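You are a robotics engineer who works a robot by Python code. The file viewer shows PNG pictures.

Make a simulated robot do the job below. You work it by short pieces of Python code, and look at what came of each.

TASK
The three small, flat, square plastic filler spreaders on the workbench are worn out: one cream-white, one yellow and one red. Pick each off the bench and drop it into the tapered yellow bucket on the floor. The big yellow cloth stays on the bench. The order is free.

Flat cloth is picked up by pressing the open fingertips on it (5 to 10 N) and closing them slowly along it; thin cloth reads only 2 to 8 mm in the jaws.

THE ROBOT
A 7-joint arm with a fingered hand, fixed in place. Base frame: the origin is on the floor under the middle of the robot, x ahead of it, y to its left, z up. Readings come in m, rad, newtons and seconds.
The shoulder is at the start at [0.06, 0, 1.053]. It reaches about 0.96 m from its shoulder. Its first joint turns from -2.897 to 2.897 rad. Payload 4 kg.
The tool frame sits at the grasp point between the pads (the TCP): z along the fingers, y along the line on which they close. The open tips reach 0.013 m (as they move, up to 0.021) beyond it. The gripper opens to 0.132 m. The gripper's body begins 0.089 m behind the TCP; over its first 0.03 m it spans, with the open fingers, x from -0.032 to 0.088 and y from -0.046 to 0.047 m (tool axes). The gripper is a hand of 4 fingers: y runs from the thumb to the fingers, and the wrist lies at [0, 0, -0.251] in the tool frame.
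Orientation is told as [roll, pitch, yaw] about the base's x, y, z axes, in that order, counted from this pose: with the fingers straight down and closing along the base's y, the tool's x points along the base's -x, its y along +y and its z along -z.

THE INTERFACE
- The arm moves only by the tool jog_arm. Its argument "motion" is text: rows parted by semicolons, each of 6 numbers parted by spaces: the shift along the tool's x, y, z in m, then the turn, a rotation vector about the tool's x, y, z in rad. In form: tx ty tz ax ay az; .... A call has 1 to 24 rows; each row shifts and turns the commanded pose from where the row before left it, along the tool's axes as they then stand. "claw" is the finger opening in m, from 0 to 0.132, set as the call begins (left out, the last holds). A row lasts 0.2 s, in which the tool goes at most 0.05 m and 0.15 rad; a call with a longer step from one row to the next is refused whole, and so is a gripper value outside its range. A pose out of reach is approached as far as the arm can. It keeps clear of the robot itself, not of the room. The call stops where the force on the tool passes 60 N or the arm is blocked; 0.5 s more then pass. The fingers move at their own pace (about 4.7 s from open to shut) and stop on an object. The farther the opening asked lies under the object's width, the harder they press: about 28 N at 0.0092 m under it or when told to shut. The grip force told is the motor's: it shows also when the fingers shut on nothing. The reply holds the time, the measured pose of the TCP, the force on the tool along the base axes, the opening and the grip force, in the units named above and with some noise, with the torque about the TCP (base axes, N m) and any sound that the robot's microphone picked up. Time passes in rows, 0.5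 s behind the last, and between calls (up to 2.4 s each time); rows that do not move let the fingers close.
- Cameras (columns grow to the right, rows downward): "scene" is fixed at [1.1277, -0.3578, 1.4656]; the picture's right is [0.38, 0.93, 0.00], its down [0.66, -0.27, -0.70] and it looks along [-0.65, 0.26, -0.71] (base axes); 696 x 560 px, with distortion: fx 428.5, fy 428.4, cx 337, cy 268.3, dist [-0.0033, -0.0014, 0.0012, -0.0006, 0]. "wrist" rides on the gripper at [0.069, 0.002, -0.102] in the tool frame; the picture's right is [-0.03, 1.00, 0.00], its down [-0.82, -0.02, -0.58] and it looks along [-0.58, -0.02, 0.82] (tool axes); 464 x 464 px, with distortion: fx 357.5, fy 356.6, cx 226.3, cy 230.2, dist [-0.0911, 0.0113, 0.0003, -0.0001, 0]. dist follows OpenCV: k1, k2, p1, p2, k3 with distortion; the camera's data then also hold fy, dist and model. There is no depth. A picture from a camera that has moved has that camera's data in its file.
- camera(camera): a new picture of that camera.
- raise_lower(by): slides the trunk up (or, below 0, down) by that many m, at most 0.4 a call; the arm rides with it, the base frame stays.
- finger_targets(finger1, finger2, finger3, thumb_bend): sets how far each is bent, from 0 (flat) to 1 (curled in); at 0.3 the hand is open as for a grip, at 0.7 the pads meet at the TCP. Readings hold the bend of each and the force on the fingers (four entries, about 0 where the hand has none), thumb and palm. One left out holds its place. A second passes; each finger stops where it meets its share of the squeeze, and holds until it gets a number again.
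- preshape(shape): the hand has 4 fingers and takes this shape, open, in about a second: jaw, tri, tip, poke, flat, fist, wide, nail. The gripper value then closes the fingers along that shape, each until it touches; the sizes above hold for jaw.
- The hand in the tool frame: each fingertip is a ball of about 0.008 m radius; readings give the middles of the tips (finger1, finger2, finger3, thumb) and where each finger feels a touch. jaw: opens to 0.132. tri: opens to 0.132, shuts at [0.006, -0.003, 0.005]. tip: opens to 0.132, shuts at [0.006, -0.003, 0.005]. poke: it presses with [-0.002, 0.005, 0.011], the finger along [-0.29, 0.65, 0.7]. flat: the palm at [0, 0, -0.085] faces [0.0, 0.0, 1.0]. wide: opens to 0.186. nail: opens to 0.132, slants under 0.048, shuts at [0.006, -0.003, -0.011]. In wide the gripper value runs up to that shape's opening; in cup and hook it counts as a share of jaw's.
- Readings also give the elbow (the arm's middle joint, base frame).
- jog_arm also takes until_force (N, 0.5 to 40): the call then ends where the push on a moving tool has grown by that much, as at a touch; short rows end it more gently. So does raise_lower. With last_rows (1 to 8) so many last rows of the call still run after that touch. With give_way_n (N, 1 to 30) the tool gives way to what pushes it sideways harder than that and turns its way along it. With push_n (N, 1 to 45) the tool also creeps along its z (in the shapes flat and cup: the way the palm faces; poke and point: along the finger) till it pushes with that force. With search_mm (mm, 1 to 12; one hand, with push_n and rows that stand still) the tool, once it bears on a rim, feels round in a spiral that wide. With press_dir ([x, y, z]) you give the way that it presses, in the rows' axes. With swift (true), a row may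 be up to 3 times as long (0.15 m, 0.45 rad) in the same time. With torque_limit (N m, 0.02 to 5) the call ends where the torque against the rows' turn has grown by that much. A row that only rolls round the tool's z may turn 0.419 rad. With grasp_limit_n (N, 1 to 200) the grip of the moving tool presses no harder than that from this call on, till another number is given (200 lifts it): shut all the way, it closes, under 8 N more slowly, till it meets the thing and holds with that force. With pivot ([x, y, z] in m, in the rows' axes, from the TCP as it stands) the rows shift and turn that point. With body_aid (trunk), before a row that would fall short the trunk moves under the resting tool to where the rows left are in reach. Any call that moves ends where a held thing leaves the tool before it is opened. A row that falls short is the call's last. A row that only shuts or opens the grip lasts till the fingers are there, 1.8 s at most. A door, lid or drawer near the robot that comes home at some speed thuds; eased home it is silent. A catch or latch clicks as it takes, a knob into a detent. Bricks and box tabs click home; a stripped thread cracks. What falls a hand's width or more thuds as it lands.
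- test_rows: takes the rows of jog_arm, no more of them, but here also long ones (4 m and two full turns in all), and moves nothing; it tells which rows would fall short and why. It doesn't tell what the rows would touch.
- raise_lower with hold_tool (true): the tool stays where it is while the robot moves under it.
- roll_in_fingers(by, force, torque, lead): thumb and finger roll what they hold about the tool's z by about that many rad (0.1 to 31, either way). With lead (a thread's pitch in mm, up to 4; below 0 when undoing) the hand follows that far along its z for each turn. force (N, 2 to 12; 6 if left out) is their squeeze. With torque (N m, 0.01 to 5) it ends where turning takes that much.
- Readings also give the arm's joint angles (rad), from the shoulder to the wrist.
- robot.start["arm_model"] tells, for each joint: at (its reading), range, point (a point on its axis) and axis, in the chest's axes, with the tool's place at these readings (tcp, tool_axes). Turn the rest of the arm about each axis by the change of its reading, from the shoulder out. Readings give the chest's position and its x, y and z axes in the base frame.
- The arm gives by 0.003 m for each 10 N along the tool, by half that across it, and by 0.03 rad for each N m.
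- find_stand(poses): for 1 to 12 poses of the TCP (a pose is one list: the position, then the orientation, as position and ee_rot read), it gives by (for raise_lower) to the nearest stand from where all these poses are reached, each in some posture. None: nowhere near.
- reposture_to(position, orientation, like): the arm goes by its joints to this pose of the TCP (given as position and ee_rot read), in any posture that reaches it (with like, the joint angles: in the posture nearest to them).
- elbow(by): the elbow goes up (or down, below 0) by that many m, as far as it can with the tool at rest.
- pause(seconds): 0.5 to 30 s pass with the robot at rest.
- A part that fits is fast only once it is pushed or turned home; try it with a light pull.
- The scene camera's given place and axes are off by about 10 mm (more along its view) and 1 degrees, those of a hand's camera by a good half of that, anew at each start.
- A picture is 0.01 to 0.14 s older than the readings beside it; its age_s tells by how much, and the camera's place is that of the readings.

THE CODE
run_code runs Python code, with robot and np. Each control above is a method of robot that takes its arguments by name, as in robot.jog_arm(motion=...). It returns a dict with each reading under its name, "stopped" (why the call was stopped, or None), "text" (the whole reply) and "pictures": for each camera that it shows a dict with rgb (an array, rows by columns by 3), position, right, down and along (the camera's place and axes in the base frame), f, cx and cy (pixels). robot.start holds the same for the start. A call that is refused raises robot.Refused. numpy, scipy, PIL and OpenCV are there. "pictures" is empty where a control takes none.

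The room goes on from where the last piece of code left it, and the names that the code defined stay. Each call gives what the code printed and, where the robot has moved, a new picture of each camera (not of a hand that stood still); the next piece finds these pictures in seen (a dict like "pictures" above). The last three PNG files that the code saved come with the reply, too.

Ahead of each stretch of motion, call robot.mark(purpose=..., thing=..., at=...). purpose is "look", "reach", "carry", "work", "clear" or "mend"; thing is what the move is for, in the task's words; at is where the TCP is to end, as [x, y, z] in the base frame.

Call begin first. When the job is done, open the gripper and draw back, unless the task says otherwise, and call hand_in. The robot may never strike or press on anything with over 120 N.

Request:
begin()

```text
The code runs in /workdir/runs/start0.
clock: 0.0
position: [0.4903, -0.1484, 1.0775]
ee_rot: [0.0, 0.0, 0.002]
wrist_force: [-0.1, 0.2, -0.8]
moment: [-0.01, 0.01, 0.01]
width: 0.1318
grip_force: 0.0
shape: jaw
bend: [0.3, 0.3, 0.3, 0.3]
finger forces: [0.0, 0.1, 0.1, 0.1, 0.1, 0.0]
fingertips: [[0.0187, 0.0747, 0.0044], [-0.0175, 0.0744, 0.0045], [-0.0184, -0.074, 0.0052], [0.018, -0.0739, 0.0056]]
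joint angles: [0.363, 0.258, 0.038, 1.642, -0.01, 1.241, -1.894]
elbow: [0.1809, -0.0471, 1.4016]
trunk travel left (down, up): [-0.498, 0.092]
chest position: [-0.0, -0.0007, 1.0528]
chest axes: [[1.0, 0.0004, -0.0002], [-0.0004, 1.0, 0.0], [0.0002, 0.0, 1.0]]
at 0 s; pictures: scene, wrist
```

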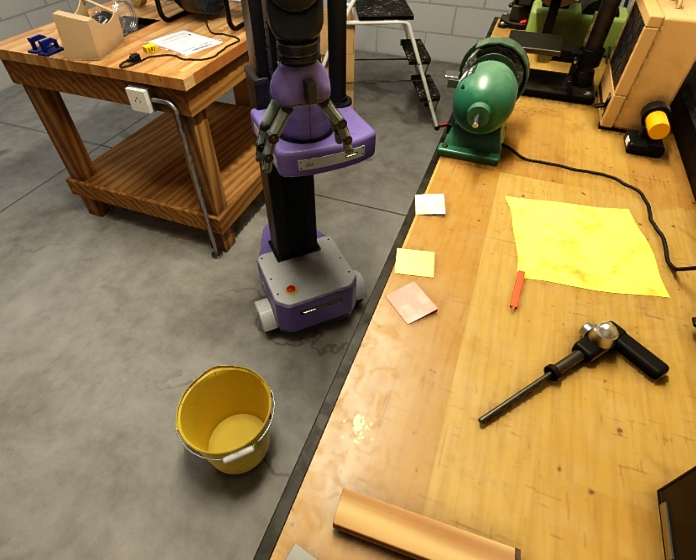

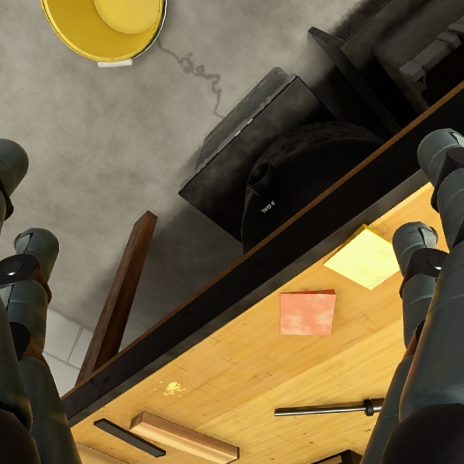

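```python
import numpy as np, cv2
from PIL import Image
s=robot.start
for k,v in s.items():
    if k not in('pictures',): print(k, v)
for n,p in s['pictures'].items():
    print(n,{k:v for k,v in p.items() if k!='rgb'})
P0=s['pictures']
def crop(p,x0,y0,x1,y1,sc,name):
    im=p['rgb'][y0:y1,x0:x1]
    im=cv2.resize(im,None,fx=sc,fy=sc,interpolation=cv2.INTER_CUBIC)
    Image.fromarray(im).save(name)
crop(P0['scene'],360,180,480,340,7,'a.png')
crop(P0['wrist'],260,200,420,350,7,'b.png')
crop(P0['scene'],160,350,300,490,7,'c.png')
```

```text
stopped None
text clock: 0.0
position: [0.4903, -0.1484, 1.0775]
ee_rot: [0.0, 0.0, 0.002]
wrist_force: [-0.1, 0.2, -0.8]
moment: [-0.01, 0.01, 0.01]
width: 0.1318
grip_force: 0.0
shape: jaw
bend: [0.3, 0.3, 0.3, 0.3]
finger forces: [0.0, 0.1, 0.1, 0.1, 0.1, 0.0]
fingertips: [[0.0187, 0.0747, 0.0044], [-0.0175, 0.0744, 0.0045], [-0.0184, -0.074, 0.0052], [0.018, -0.0739, 0.0056]]
joint angles: [0.363, 0.258, 0.038, 1.642, -0.01, 1.241, -1.894]
elbow: [0.1809, -0.0471, 1.4016]
trunk travel left (down, up): [-0.498, 0.092]
chest position: [-0.0, -0.0007, 1.0528]
chest axes: [[1.0, 0.0004, -0.0002], [-0.0004, 1.0, 0.0], [0.0002, 0.0, 1.0]]
clock 0.0
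position [0.4903, -0.1484, 1.0775]
ee_rot [0.0, 0.0, 0.002]
wrist_force [-0.1, 0.2, -0.8]
moment [-0.01, 0.01, 0.01]
width 0.1318
grip_force 0.0
shape jaw
bend [0.3, 0.3, 0.3, 0.3]
finger forces [0.0, 0.1, 0.1, 0.1, 0.1, 0.0]
fingertips [[0.0187, 0.0747, 0.0044], [-0.0175, 0.0744, 0.0045], [-0.0184, -0.074, 0.0052], [0.018, -0.0739, 0.0056]]
joint angles [0.363, 0.258, 0.038, 1.642, -0.01, 1.241, -1.894]
elbow [0.1809, -0.0471, 1.4016]
trunk travel left (down, up) [-0.498, 0.092]
chest position [-0.0, -0.0007, 1.0528]
chest axes [[1.0, 0.0004, -0.0002], [-0.0004, 1.0, 0.0], [0.0002, 0.0, 1.0]]
arm_model {'at': [0.3625, 0.25901, 0.03822, 1.6427, -0.0103, 1.24006, -1.89351], 'range': [[-2.86234, 2.86234], [-1.46608, 2.05949], [-2.56563, 2.56563], [0.03491, 2.56563], [-2.86234, 2.86234], [-2.00713, 2.00713], [-3.00197, 3.00197]], 'point': [[0.0599, 0.0, -0.1654], [0.0598, 0.0, 0.0002], [0.0864, -0.0101, 0.1074], [0.1827, -0.0451, 0.3479], [0.289, -0.081, 0.3491], [0.4905, -0.1483, 0.2761], [0.4905, -0.1483, 0.2061]], 'axis': [[0.0002, 0.0, -1.0], [0.3546, 0.935, 0.0001], [0.2393, -0.0909, 0.9667], [0.3199, 0.9474, 0.0098], [0.8972, -0.2995, -0.3246], [0.3167, 0.9485, 0.0001], [0.0001, 0.0, -1.0]], 'slides': [False, False, False, False, False, False, False], 'tcp': [0.4906, -0.1483, 0.0248], 'tool_axes': [[-1.0, -0.0004, -0.0001], [-0.0004, 1.0, 0.0], [0.0001, 0.0, -1.0]]}
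scene {'position': array([ 1.1277, -0.3578,  1.4656]), 'right': array([0.3756, 0.9268, 0.    ]), 'down': array([ 0.6573, -0.2663, -0.705 ]), 'along': array([-0.6534,  0.2648, -0.7092]), 'f': 428.5, 'cx': 337.0, 'cy': 268.3, 'fy': 428.4, 'dist': array([-0.0033, -0.0014,  0.0012, -0.0006,  0.    ]), 'model': 'radial', 'age_s': 0.056}
wrist {'position': array([ 0.4227, -0.1477,  1.178 ]), 'right': array([2.540e-02, 9.997e-01, 9.000e-04]), 'down': array([ 0.8159, -0.0212,  0.5778]), 'along': array([ 0.5777, -0.0138, -0.8162]), 'f': 357.5, 'cx': 226.3, 'cy': 230.2, 'fy': 356.6, 'dist': array([-0.0911,  0.0113,  0.0003, -0.0001,  0.    ]), 'model': 'radial', 'age_s': 0.026}
at 0 s; pictures: a.png, b.png, c.png
```

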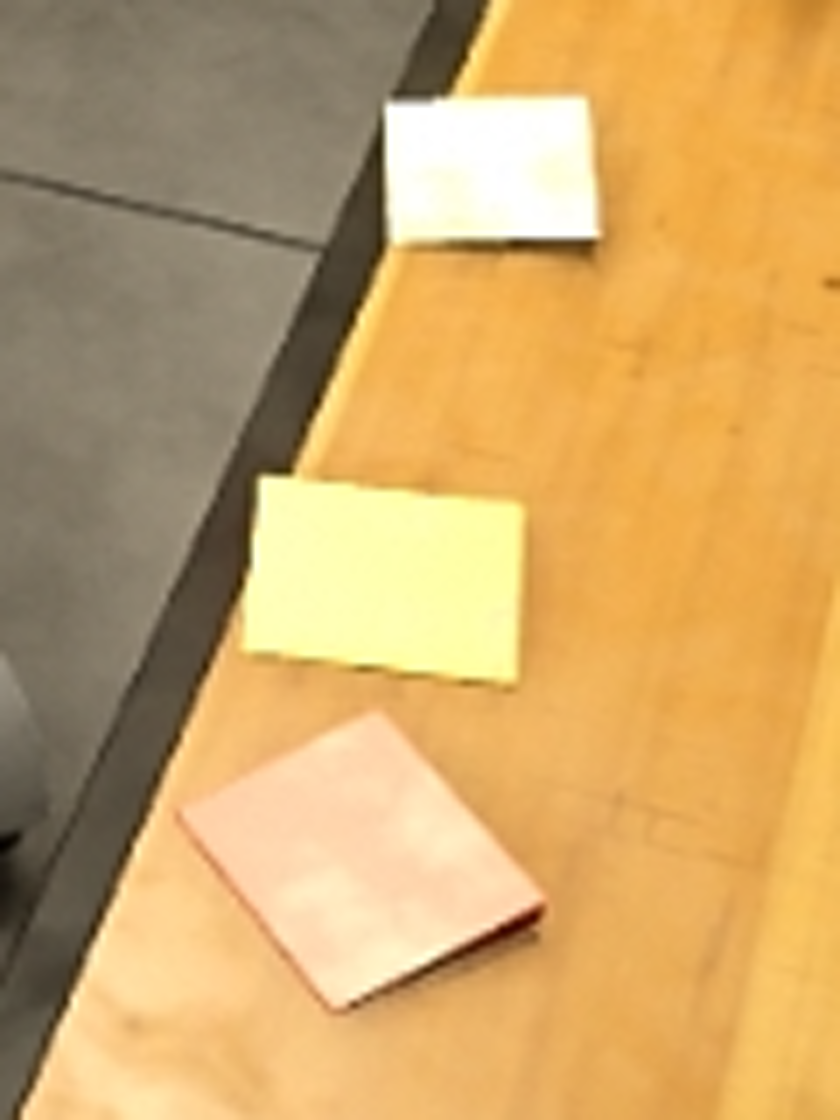

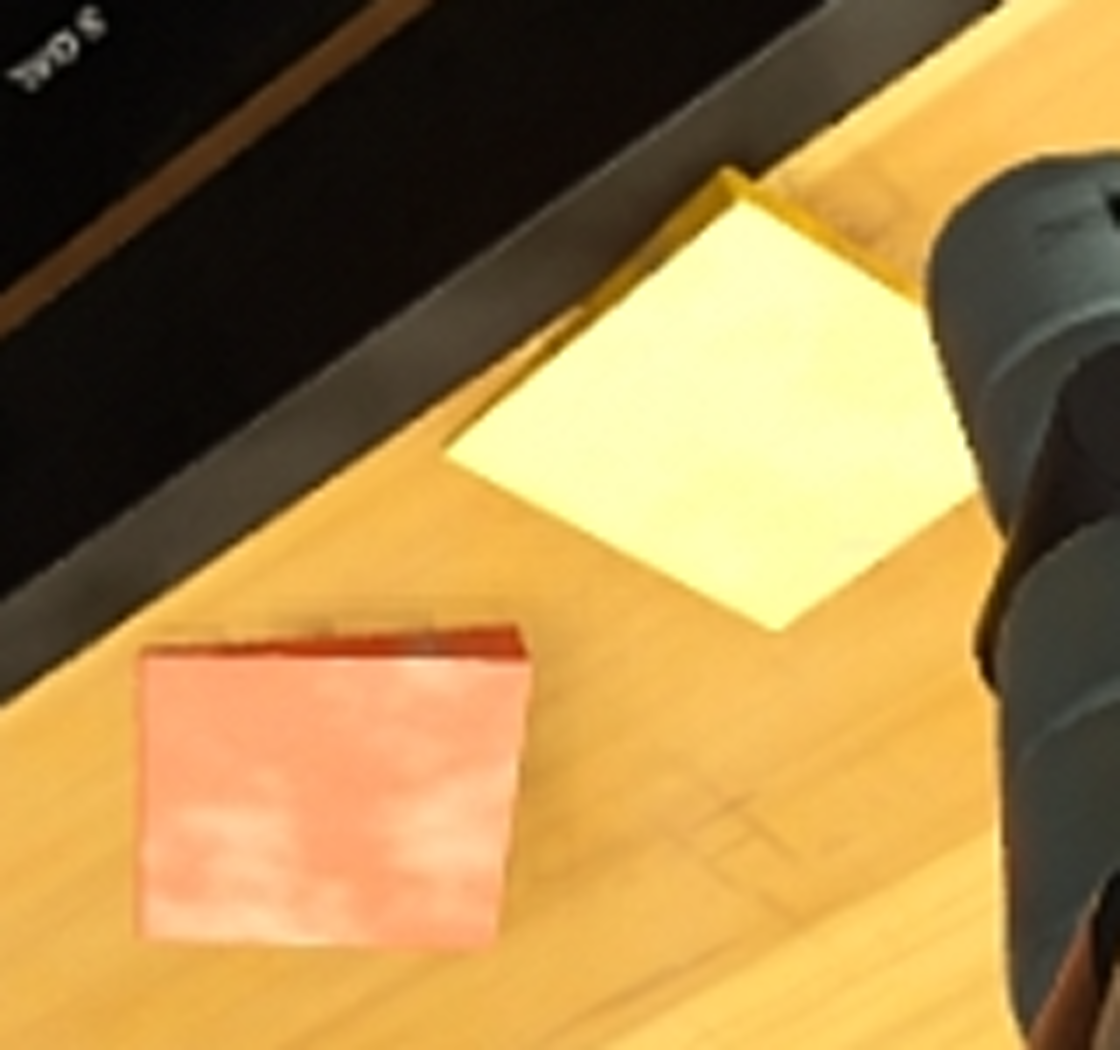

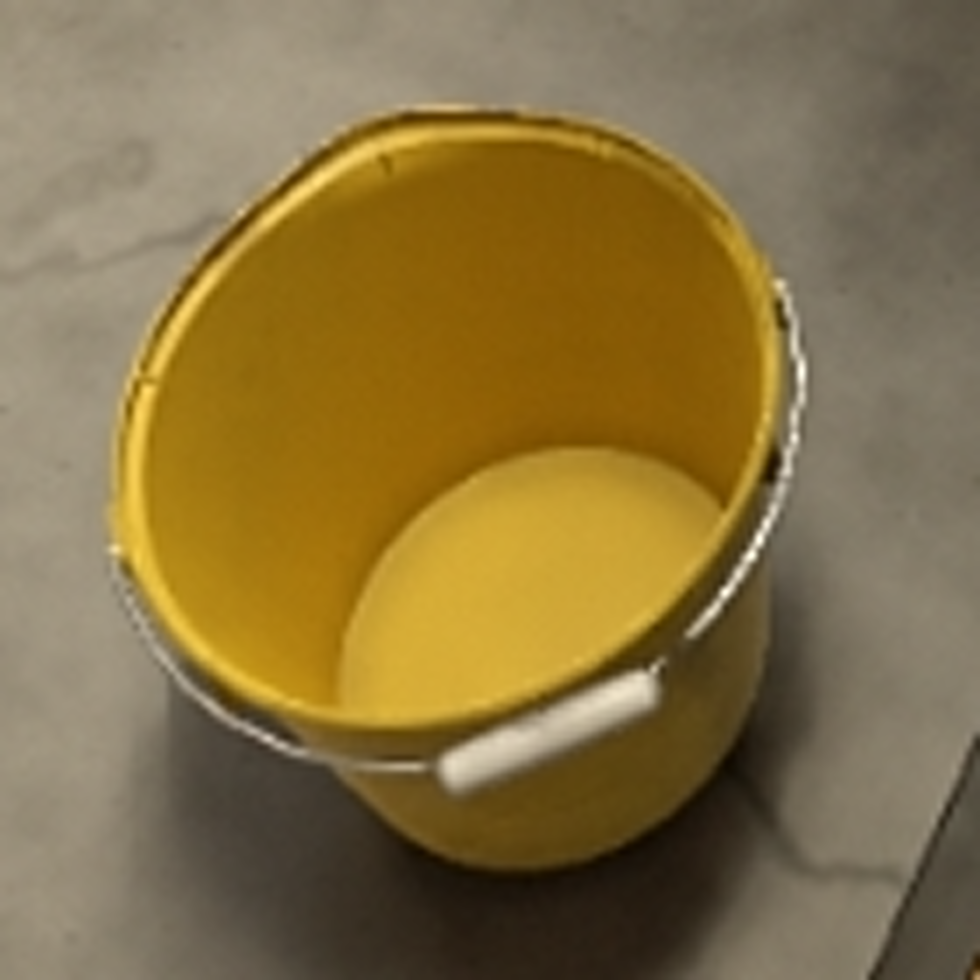

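```python
def ray(p,uv):
    K=np.array([[p['f'],0,p['cx']],[0,p.get('fy',p['f']),p['cy']],[0,0,1]])
    n=cv2.undistortPoints(np.array([[uv]],float),K,np.array(p['dist'],float))[0,0]
    d=n[0]*np.array(p['right'])+n[1]*np.array(p['down'])+np.array(p['along'])
    return np.array(p['position'],float),d/np.linalg.norm(d)
def onz(p,uv,z):
    o,d=ray(p,uv); return o+d*(z-o[2])/d[2]
def tri(*obs):
    A=np.zeros((3,3));b=np.zeros(3);R=[]
    for p,uv in obs:
        o,d=ray(p,uv);M=np.eye(3)-np.outer(d,d);A+=M;b+=M@o;R.append((M,o))
    X=np.linalg.solve(A,b)
    return X,[np.linalg.norm(M@(X-o)) for M,o in R]
def proj(p,X):
    X=np.atleast_2d(X)-p['position']
    Xc=np.c_[X@p['right'],X@p['down'],X@p['along']]
    K=np.array([[p['f'],0,p['cx']],[0,p.get('fy',p['f']),p['cy']],[0,0,1]])
    return cv2.projectPoints(Xc,np.zeros(3),np.zeros(3),K,np.array(p['dist'],float))[0][:,0]
np.set_printoptions(precision=4,suppress=True)
def c2(x0,y0,sc): return lambda u,v:(x0+(u+.5)/sc-.5,y0+(v+.5)/sc-.5)
S=c2(360,180,7);W=c2(260,200,7)
sc,wr=P0['scene'],P0['wrist']
pairs={'r_thin_near':(S(178,814),W(143,658)),'r_thick_near':(S(378,708),W(531,660)),'r_thick_far':(S(546,904),W(494,948)),'r_thin_far':(S(337,1010),W(141,938)),
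'y_thick_e':(S(260,476),W(742,200)),'y_thin_e':(S(243,650),W(443,457)),'y_thin_in':(S(517,683),W(777,632))}
for k,(a,b) in pairs.items(): print(k,*tri((sc,a),(wr,b)))
C=c2(160,350,7)
print('handle',tri((sc,C(550,733)),(wr,(115,63.5))))
crop(wr,20,0,190,90,6,'a.png')
crop(sc,400,180,460,230,16,'b.png')
crop(sc,380,235,450,335,11,'c.png')
```

```text
r_thin_near [ 0.7034 -0.096   0.903 ] [np.float64(0.000275700488502449), np.float64(0.00027570048850238723)]
r_thick_near [ 0.6974 -0.0379  0.9118] [np.float64(0.0008624381357649618), np.float64(0.000862438135764946)]
r_thick_far [ 0.7679 -0.0321  0.9106] [np.float64(0.0012893360425307952), np.float64(0.0012893360425307815)]
r_thin_far [ 0.7722 -0.0904  0.9031] [np.float64(0.0017123025662467938), np.float64(0.0017123025662468534)]
y_thick_e [ 0.6105 -0.025   0.914 ] [np.float64(0.00021572678578907068), np.float64(0.00021572678578903875)]
y_thin_e [ 0.661  -0.0558  0.9057] [np.float64(1.1482818574280346e-05), np.float64(1.1482818574269538e-05)]
y_thin_in [0.6988 0.0026 0.9061] [np.float64(0.0011466408389377049), np.float64(0.0011466408389377851)]
handle (array([ 0.5746, -0.4327,  0.228 ]), [np.float64(0.0037513762290701806), np.float64(0.0037513762290702327)])
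at 0 s; pictures: a.png, b.png, c.png
```

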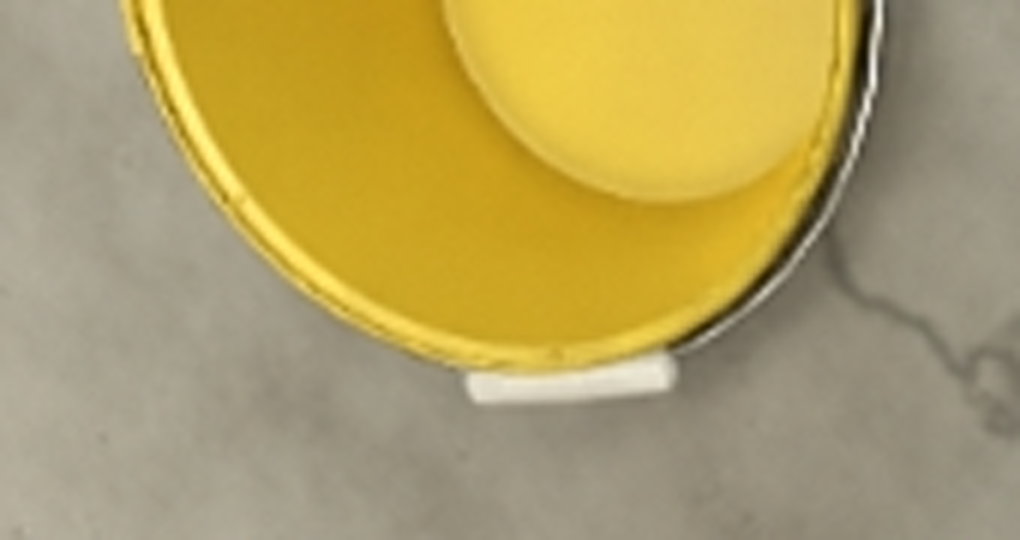

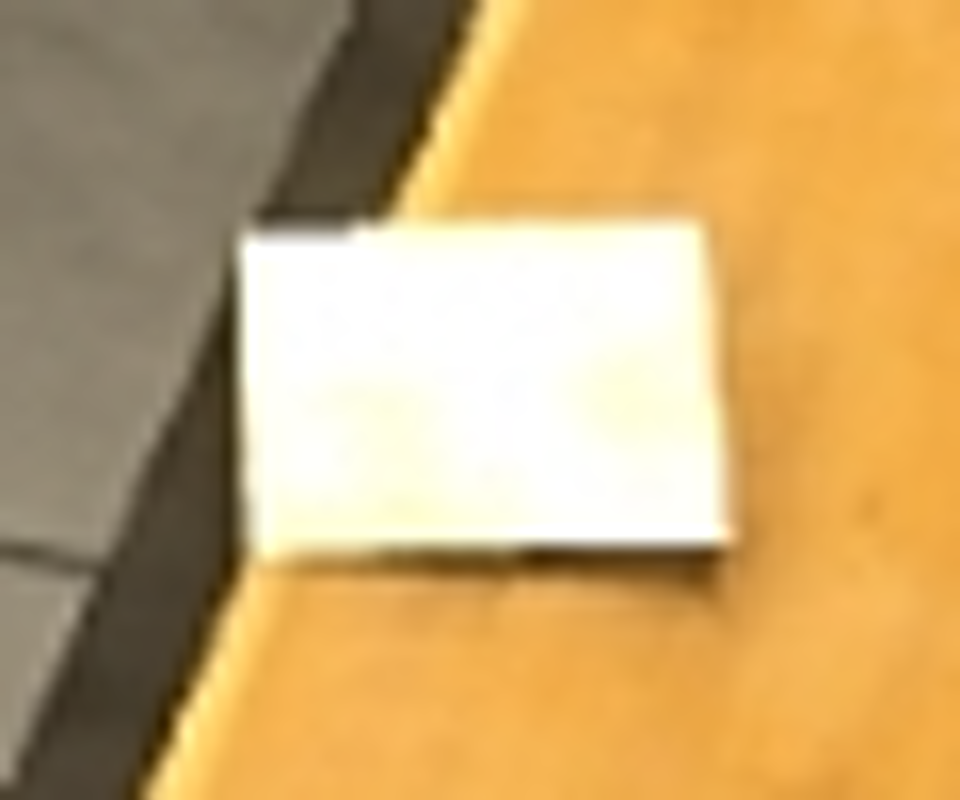

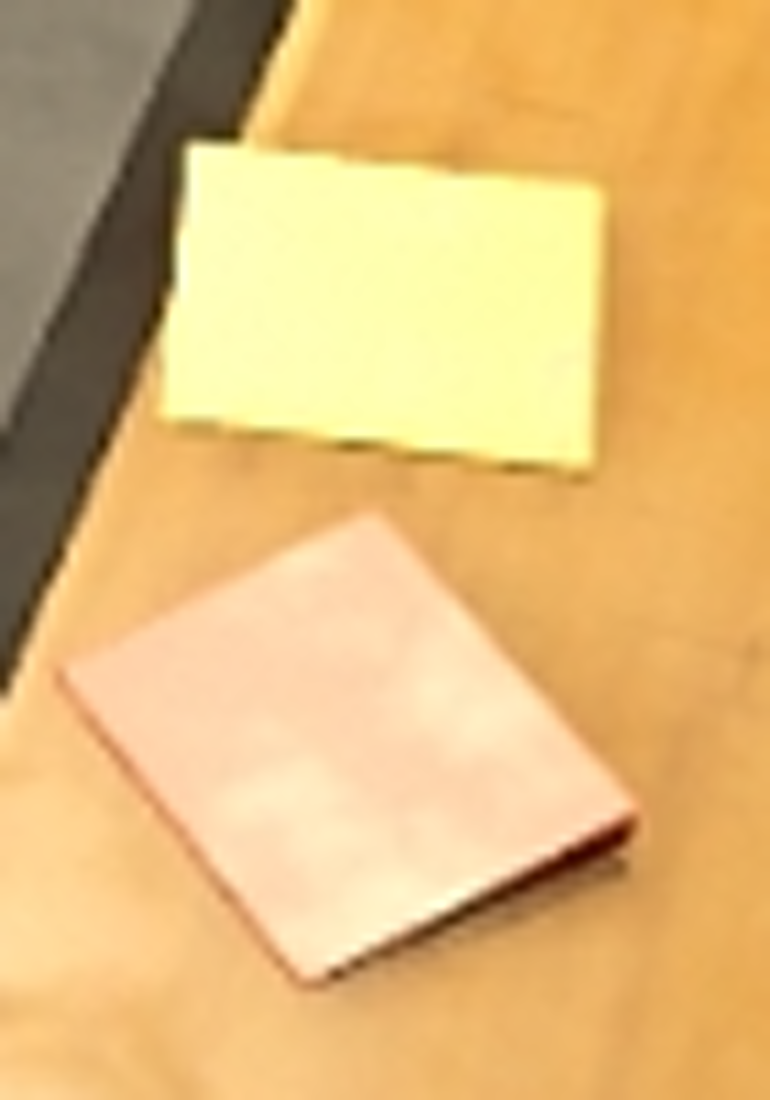

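```python
from scipy.optimize import least_squares
# thickness
for nm,top,b in [('red',tri((sc,pairs['r_thick_near'][0]),(wr,pairs['r_thick_near'][1]))[0],W(520,625)),('redthin',tri((sc,pairs['r_thin_near'][0]),(wr,pairs['r_thin_near'][1]))[0],W(141,649)),('yel',tri((sc,pairs['y_thick_e'][0]),(wr,pairs['y_thick_e'][1]))[0],W(727,166))]:
    r=least_squares(lambda h:proj(wr,top-[0,0,h[0]])[0]-b,[0.008]); print(nm,r.x,r.fun)
B=c2(400,180,16)
wc=[onz(sc,B(240,233),0.907),onz(sc,B(703,220),0.915),onz(sc,B(730,542),0.915),onz(sc,B(252,553),0.907)]
print('white',np.array(wc),[np.linalg.norm(wc[i]-wc[(i+1)%4]) for i in range(4)])
print('y thick in',onz(sc,S(524,503),0.914))
print('wood edge',[onz(sc,S(*q),0.904) for q in[(490,0),(300,465),(20,1105)]])
print('strip edge',[onz(sc,S(*q),0.904) for q in[(435,0),(222,500),(0,985)]])
print('wood edge w',[onz(wr,W(*q),0.904) for q in[(1005,0),(0,708)]])
print('strip edge w',[onz(wr,W(*q),0.904) for q in[(830,0),(0,603)]])
A=c2(20,0,6)
rs=[C(*q) for q in[(140,500),(165,370),(260,235),(450,130),(600,150),(730,240),(775,380),(735,520),(620,650),(430,722),(300,710),(190,635)]]
rw=[A(*q) for q in[(155,0),(235,200),(380,318),(555,355),(700,315),(810,185),(850,10)]]
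def res(x): return [np.linalg.norm(onz(sc,q,x[2])[:2]-x[:2])-x[3] for q in rs]+[np.linalg.norm(onz(wr,q,x[2])[:2]-x[:2])-x[3] for q in rw]
r=least_squares(res,[0.44,-0.44,0.26,0.13]);print('rim',r.x,np.abs(r.fun).max())
print('grinder base',[onz(sc,q,0.904) for q in[(438,155),(498,166)]], 'cloth',[onz(sc,q,0.904) for q in[(505,196),(520,277)]],'pencil',onz(sc,(513,310),0.904))
for z in(0.3,0.35,0.4,0.45):
    print(z,robot.find_stand(poses=[[r.x[0],r.x[1],z,0,0,-1.0],[0.735,-0.055,0.915,0,0,-1.48],[0.47,0.1,0.915,0,0,-1.9]]))
crop(sc,230,70,390,200,6,'a.png')
```

```text
red [0.0082] [ 0.5425 -0.1844]
redthin [0.0022] [ 0.3383 -0.057 ]
yel [0.0073] [-0.5404  0.2978]
white [[0.4621 0.0979 0.907 ]
 [0.4927 0.1519 0.915 ]
 [0.5556 0.1167 0.915 ]
 [0.5258 0.0639 0.907 ]] [np.float64(0.06260095094402979), np.float64(0.0720959596263095), np.float64(0.06113555457870423), np.float64(0.0721965276140409)]
y thick in [0.6469 0.0358 0.914 ]
wood edge [array([0.4209, 0.1615, 0.904 ]), array([ 0.6013, -0.0068,  0.904 ]), array([ 0.7693, -0.1689,  0.904 ])]
strip edge [array([0.414 , 0.1445, 0.904 ]), array([ 0.606 , -0.0335,  0.904 ]), array([ 0.7363, -0.159 ,  0.904 ])]
wood edge w [array([0.5867, 0.0086, 0.904 ]), array([ 0.7126, -0.1182,  0.904 ])]
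strip edge w [array([ 0.5863, -0.0148,  0.904 ]), array([ 0.6897, -0.1189,  0.904 ])]
rim [ 0.4248 -0.4368  0.2362  0.137 ] 0.00835659505244371
grinder base [array([0.3333, 0.238 , 0.904 ]), array([0.432 , 0.3463, 0.904 ])] cloth [array([0.5402, 0.2838, 0.904 ]), array([0.7554, 0.1513, 0.904 ])] pencil [0.8135 0.0899 0.904 ]
0.3 {'stopped': None, 'text': 'by: None', 'by': None, 'pictures': {}}
0.35 {'stopped': None, 'text': 'by: None', 'by': None, 'pictures': {}}
0.4 {'stopped': None, 'text': 'by: None', 'by': None, 'pictures': {}}
0.45 {'stopped': None, 'text': 'by: None', 'by': None, 'pictures': {}}
at 0 s; pictures: scene, wrist, a.png
```

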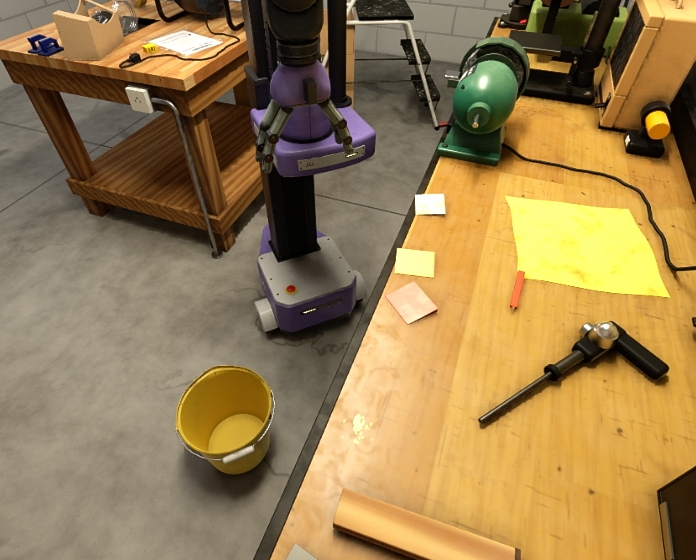

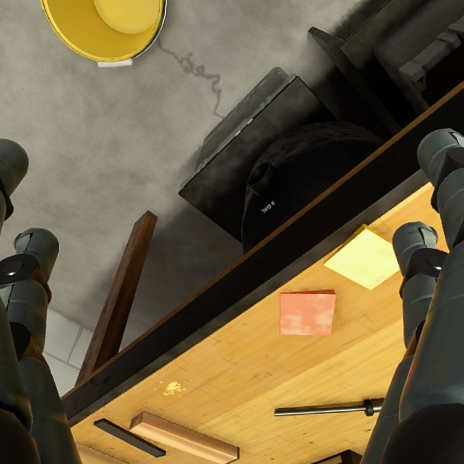

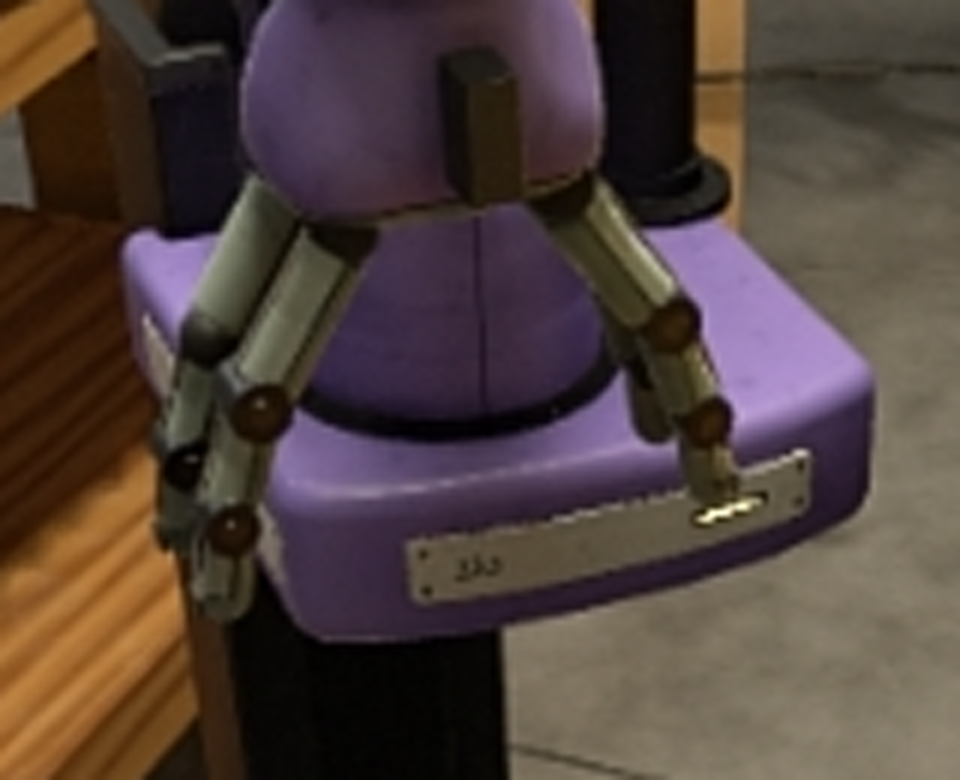

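```python
from scipy.spatial.transform import Rotation as Rot
R0=np.diag([-1.,1,-1])
def Rof(rpy): return Rot.from_euler('xyz',rpy).as_matrix()@R0
def rpyof(R): return Rot.from_matrix(R@R0).as_euler('xyz')
def tips(r): return np.array(r['position'])+np.array(r['fingertips'])@Rof(r['ee_rot']).T
print('tips in scene crop',(proj(sc,tips(s))-[230,70]+.5)*6)
print('tips in wrist',proj(wr,tips(s)))
for nm,p in [('red',[0.735,-0.055,0.915,0,0,-1.48]),('redup',[0.735,-0.055,0.98,0,0,-1.48]),('yel',[0.645,-0.005,0.915,0,0,-0.57]),('white',[0.515,0.115,0.915,0,0,-2.07]),('white2',[0.515,0.115,0.915,0,0,1.07])]+[('b%.2f'%z,[0.425,-0.437,z,0,0,-1]) for z in(0.25,0.3,0.35,0.4,0.45,0.5)]:
    print(nm,robot.find_stand(poses=[p])['text'])
am=s['arm_model']
def fk(q,chest=np.array([0,0,1.0528])):
    T=np.eye(4);pts=[]
    for i in range(7):
        a=np.array(am['axis'][i]);a/=np.linalg.norm(a);p=np.array(am['point'][i])
        pts.append(T[:3,:3]@p+T[:3,3]+chest)
        R=Rot.from_rotvec(a*(q[i]-am['at'][i])).as_matrix();M=np.eye(4);M[:3,:3]=R;M[:3,3]=p-R@p;T=T@M
    return T[:3,:3]@np.array(am['tcp'])+T[:3,3]+chest,T[:3,:3]@np.array(am['tool_axes']).T,np.array(pts)
q=np.array(am['at']);q[3]=0.035
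_,_,pts=fk(q);print('max wrist reach',np.linalg.norm(pts[5]-pts[1]))
crop(wr,0,110,464,330,3,'a.png')
```

```text
tips in scene crop [[699.9564 437.2698]
 [747.0107 494.6033]
 [262.8878 601.6501]
 [228.1005 539.1761]]
tips in wrist [[454.4251 162.35  ]
 [423.0655 248.5725]
 [ 41.8061 257.6189]
 [  8.9261 173.7646]]
red by: None
redup by: None
yel by: 0.0
white by: 0.0
white2 by: 0.0
b0.25 by: -0.4
b0.30 by: -0.4
b0.35 by: -0.4
b0.40 by: -0.4
b0.45 by: -0.3
b0.50 by: -0.3
max wrist reach 0.7011986292280726
at 0 s; pictures: scene, wrist, a.png
```

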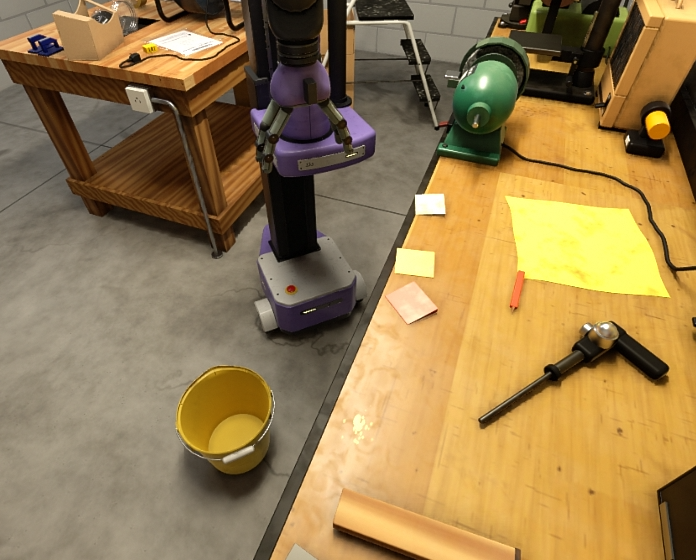

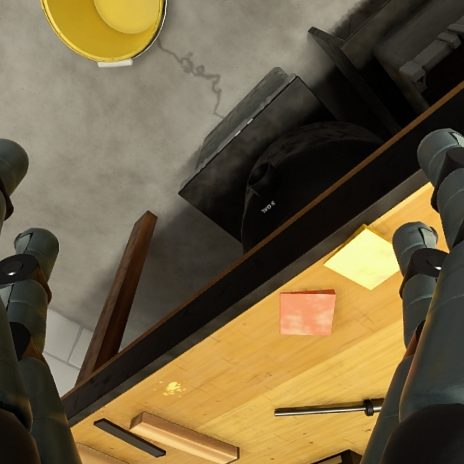

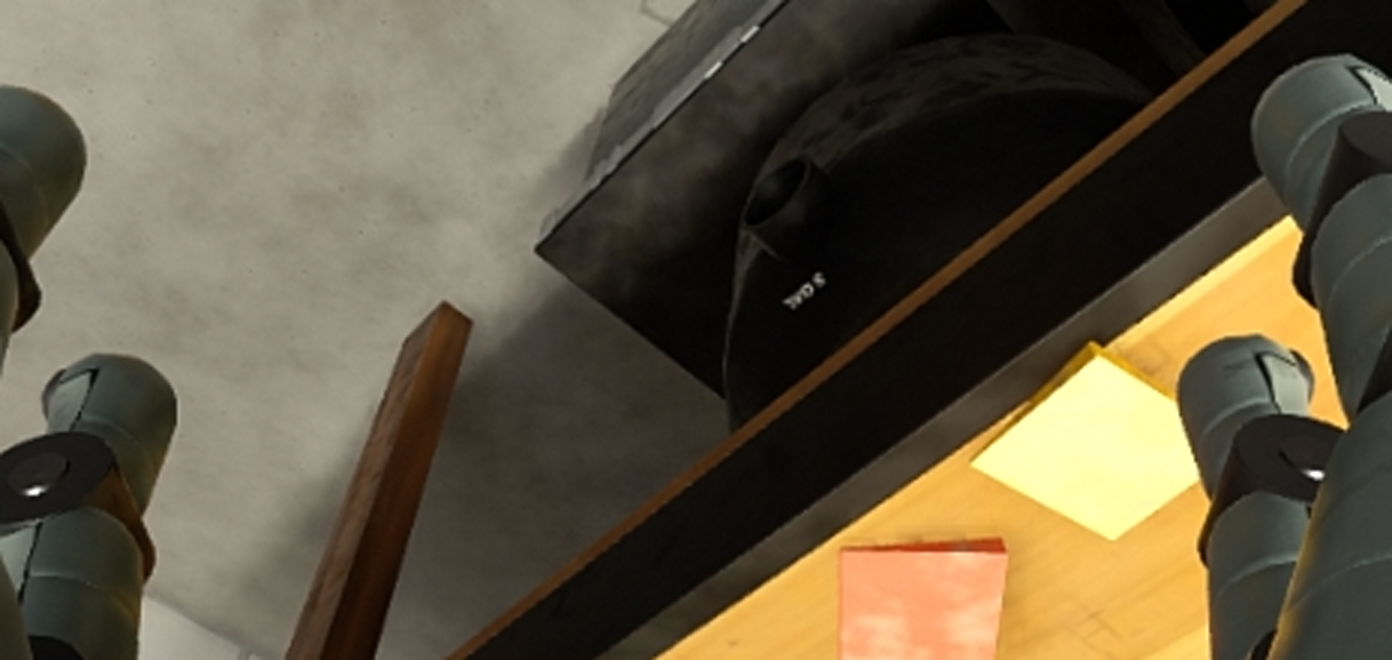

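```python
from scipy.spatial.transform import Slerp
from scipy.interpolate import CubicSpline, PchipInterpolator
def rows_from(poses):
    out=[]
    for (p0,Ra),(p1,Rb) in zip(poses[:-1],poses[1:]):
        out.append(np.r_[Ra.T@(np.array(p1)-p0),Rot.from_matrix(Ra.T@Rb).as_rotvec()])
    return out
def txt(rows): return '; '.join(' '.join('%.5f'%v for v in r) for r in rows)
cur=(np.array(s['position']),Rof(s['ee_rot']))
def test(*ps):
    return robot.test_rows(motion=txt(rows_from([cur]+[(np.array(p[:3]),Rof(p[3:])) for p in ps])))['text']
print(test([0.70,-0.055,0.96,0,0,-1.48],[0.72,-0.055,0.93,0,0,-1.48],[0.735,-0.055,0.915,0,0,-1.48],[0.745,-0.055,0.915,0,0,-1.48]))
print(test([0.735,-0.055,0.915,0,0,-1.48]))
print(test([0.425,-0.437,0.9,0,0,-1],[0.425,-0.437,0.5,0,0,-1],[0.425,-0.437,0.45,0,0,-1],[0.425,-0.437,0.4,0,0,-1],[0.425,-0.437,0.35,0,0,-1]))
rad=np.array([0.365,-0.437,0]);rad/=np.linalg.norm(rad);ax=np.cross([0,0,-1],rad)
for lean in(0.3,0.5):
  for z in(0.36,0.33,0.30):
    R=Rot.from_rotvec(ax*lean).as_matrix()@Rof([0,0,-0.87])
    print(lean,z,test([0.425,-0.437,0.9,0,0,-1],[0.425,-0.437,z,*rpyof(R)]))
```

```text
every row is in reach
fingertips at the last pose, as now bent (base frame): [[0.818, -0.031, 0.91], [0.821, -0.067, 0.91], [0.673, -0.08, 0.91], [0.67, -0.044, 0.91]]
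every row is in reach
fingertips at the last pose, as now bent (base frame): [[0.808, -0.031, 0.91], [0.811, -0.067, 0.91], [0.663, -0.08, 0.91], [0.66, -0.044, 0.91]]
would fall short: row 5 (row 5: joint 2 at its end (1 is at the shoulder); short by 0.036 m and 0.0 rad; the last pose is in reach with the trunk moved by -0.15 m; with body_aid the robot looks for a place from which the rows are in reach)
fingertips at the last pose, as now bent (base frame): [[0.478, -0.382, 0.345], [0.497, -0.412, 0.345], [0.372, -0.492, 0.345], [0.353, -0.462, 0.345]]
0.3 0.36 every row is in reach
fingertips at the last pose, as now bent (base frame): [[0.471, -0.377, 0.35], [0.494, -0.403, 0.361], [0.38, -0.499, 0.361], [0.358, -0.472, 0.35]]
0.3 0.33 every row is in reach
fingertips at the last pose, as now bent (base frame): [[0.471, -0.377, 0.32], [0.494, -0.403, 0.331], [0.38, -0.499, 0.331], [0.358, -0.472, 0.32]]
0.3 0.3 would fall short: row 2 (row 2: joint 2 at its end (1 is at the shoulder); short by 0.029 m and 0.017 rad; the last pose is in reach with the trunk moved by -0.1 m; with body_aid the robot looks for a place from which the rows are in reach)
fingertips at the last pose, as now bent (base frame): [[0.471, -0.377, 0.29], [0.494, -0.403, 0.301], [0.38, -0.499, 0.301], [0.358, -0.472, 0.29]]
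0.5 0.36 every row is in reach
fingertips at the last pose, as now bent (base frame): [[0.473, -0.379, 0.347], [0.493, -0.403, 0.364], [0.38, -0.498, 0.365], [0.36, -0.474, 0.347]]
0.5 0.33 every row is in reach
fingertips at the last pose, as now bent (base frame): [[0.473, -0.379, 0.317], [0.493, -0.403, 0.334], [0.38, -0.498, 0.335], [0.36, -0.474, 0.317]]
0.5 0.3 would fall short: row 2 (row 2: joint 2 at its end (1 is at the shoulder); short by 0.021 m and 0.017 rad; the last pose is in reach with the trunk moved by -0.1 m; with body_aid the robot looks for a place from which the rows are in reach)
fingertips at the last pose, as now bent (base frame): [[0.473, -0.379, 0.287], [0.493, -0.403, 0.304], [0.38, -0.498, 0.305], [0.36, -0.474, 0.287]]
at 0 s; pictures: scene, wrist
```

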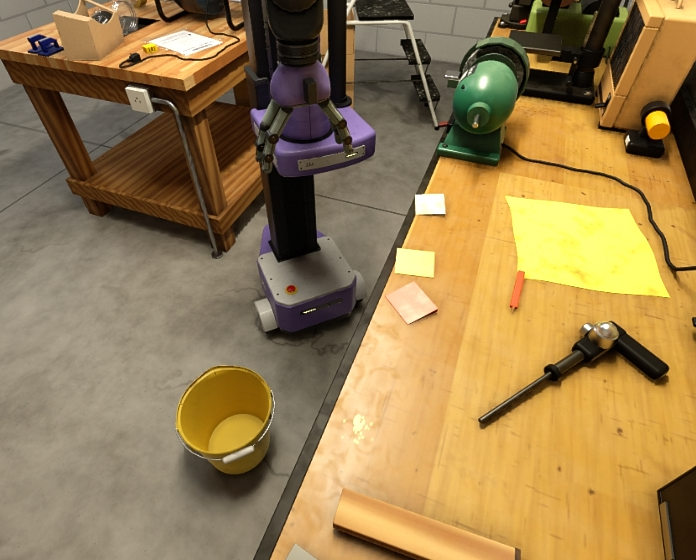

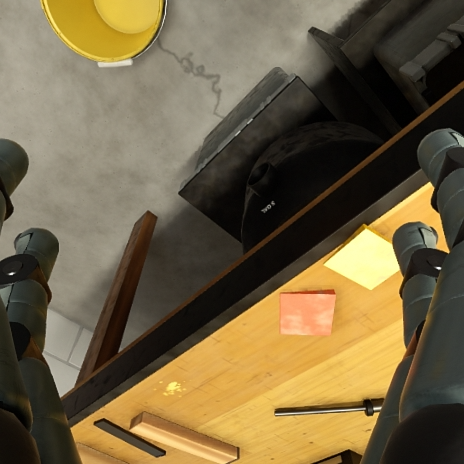

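```python
last=s; LOG=[(s,P0['wrist'])]
def show(r):
    for k in('clock','stopped','position','ee_rot','wrist_force','width','grip_force','finger forces','fingertips','joint angles'): print(k,r.get(k))
    for l in r['text'].split('\n'):
        if not l.split(':')[0] in s: print('  >',l)
def jog(rows,**kw):
    global last
    last=robot.jog_arm(motion=txt(rows),**kw); return last
def pose(): return np.array(last['position']),Rof(last['ee_rot'])
def path(way,start=None,step=0.045,astep=0.135,ramp=2):
    way=[start or pose()]+[(np.array(p,float),R) for p,R in way]
    Ps=np.array([w[0] for w in way]);Rs=Rot.from_matrix([w[1] for w in way])
    d=[max(np.linalg.norm(Ps[i+1]-Ps[i])/step,(Rs[i].inv()*Rs[i+1]).magnitude()/astep,1e-3) for i in range(len(way)-1)]
    t=np.r_[0,np.cumsum(d)];f=PchipInterpolator(t,Ps);sl=Slerp(t,Rs)
    tt=np.linspace(0,t[-1],1500);pp=f(tt);rr=sl(tt)
    c=np.r_[0,np.cumsum(np.maximum(np.linalg.norm(np.diff(pp,axis=0),axis=1)/step,(rr[:-1].inv()*rr[1:]).magnitude()/astep))]
    n=1
    while True:
        w=np.minimum(1,np.minimum(np.arange(1,n+1),np.arange(n,0,-1))/(ramp+1))
        if w.sum()>=c[-1]:break
        n+=1
    u=np.clip(np.interp(np.r_[0,np.cumsum(w)]/w.sum()*c[-1],c,tt),0,t[-1])
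    return rows_from([(f(x),sl(x).as_matrix()) for x in u])
Y=lambda a:Rof([0,0,a])
tgt=[0.653,0.003,0.965]
robot.mark(purpose='reach',thing='yellow filler spreader',at=tgt)
last=robot.preshape(shape='tip');show(last)
rows=path([(tgt,Y(-0.56))]);print(len(rows))
show(jog(rows,claw=0.092))
```

```text
clock 0.9
stopped None
position [0.4903, -0.1483, 1.0775]
ee_rot [0.0, 0.0, 0.002]
wrist_force [0.0, 0.1, -0.5]
width 0.1318
grip_force 0.0
finger forces [0.0, 0.1, 0.1, 0.1, 0.0, 0.0]
fingertips [[0.0187, 0.0747, 0.0044], [-0.0175, 0.0744, 0.0045], [-0.0184, -0.074, 0.0052], [0.018, -0.0739, 0.0056]]
joint angles [0.363, 0.258, 0.038, 1.642, -0.01, 1.241, -1.894]
8
clock 3.7
stopped None
position [0.6522, 0.0002, 0.9652]
ee_rot [0.003, 0.003, -0.564]
wrist_force [0.6, 0.7, 0.4]
width 0.0935
grip_force 0.0
finger forces [0.1, 0.0, 0.0, 0.0, 0.0, 0.0]
fingertips [[0.0184, 0.0538, 0.0057], [-0.0177, 0.054, 0.0065], [-0.0185, -0.0544, 0.0057], [0.0176, -0.0547, 0.0061]]
joint angles [0.0, 0.721, 0.005, 1.236, 0.0, 1.185, -1.009]
  > joints allow a turn about the tool's z of: [4.538, -2.443]
at 4 s; pictures: scene, wrist
```

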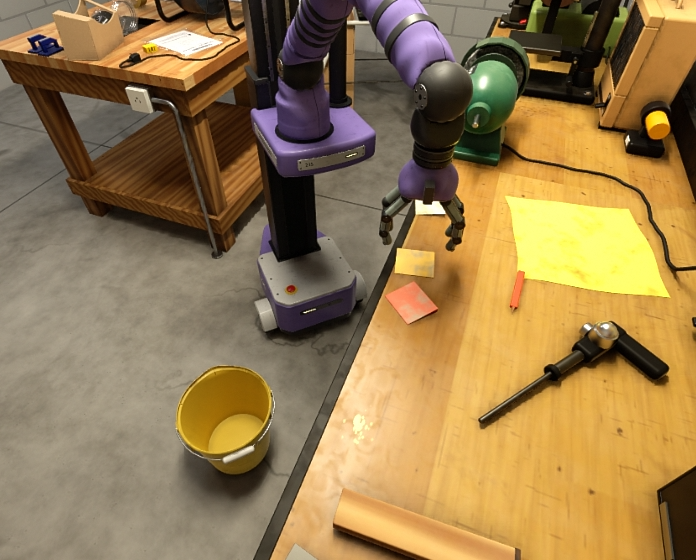

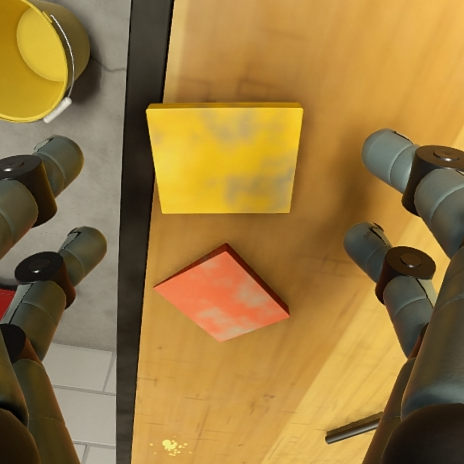

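```python
print(last['text'])
r1=last;P1=dict(seen)
print({k:v for k,v in P1['wrist'].items() if k!='rgb'})
crop(P1['wrist'],130,85,330,355,5,'a.png')
crop(P1['wrist'],0,100,464,320,3,'b.png')
crop(P1['scene'],365,180,485,335,8,'c.png')
```

```text
clock: 3.7
position: [0.6522, 0.0002, 0.9652]
ee_rot: [0.003, 0.003, -0.564]
wrist_force: [0.6, 0.7, 0.4]
moment: [0.0, 0.03, -0.02]
width: 0.0935
grip_force: 0.0
shape: tip
bend: [0.42, 0.42, 0.42, 0.42]
finger forces: [0.1, 0.0, 0.0, 0.0, 0.0, 0.0]
fingertips: [[0.0184, 0.0538, 0.0057], [-0.0177, 0.054, 0.0065], [-0.0185, -0.0544, 0.0057], [0.0176, -0.0547, 0.0061]]
joint angles: [0.0, 0.721, 0.005, 1.236, 0.0, 1.185, -1.009]
elbow: [0.3307, 0.0004, 1.3041]
joints allow a turn about the tool's z of: [4.538, -2.443]
trunk travel left (down, up): [-0.498, 0.092]
chest position: [0.0011, -0.0008, 1.0529]
chest axes: [[1.0, -0.0048, -0.0011], [0.0048, 1.0, 0.0], [0.0011, 0.0, 1.0]]
{'position': array([0.5975, 0.0376, 1.0655]), 'right': array([0.5551, 0.8318, 0.001 ]), 'down': array([ 0.6796, -0.4543,  0.5759]), 'along': array([ 0.4795, -0.319 , -0.8176]), 'f': 357.5, 'cx': 226.3, 'cy': 230.2, 'fy': 356.6, 'dist': array([-0.0911,  0.0113,  0.0003, -0.0001,  0.    ]), 'model': 'radial', 'age_s': 0.04}
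at 4 s; pictures: a.png, b.png, c.png
```

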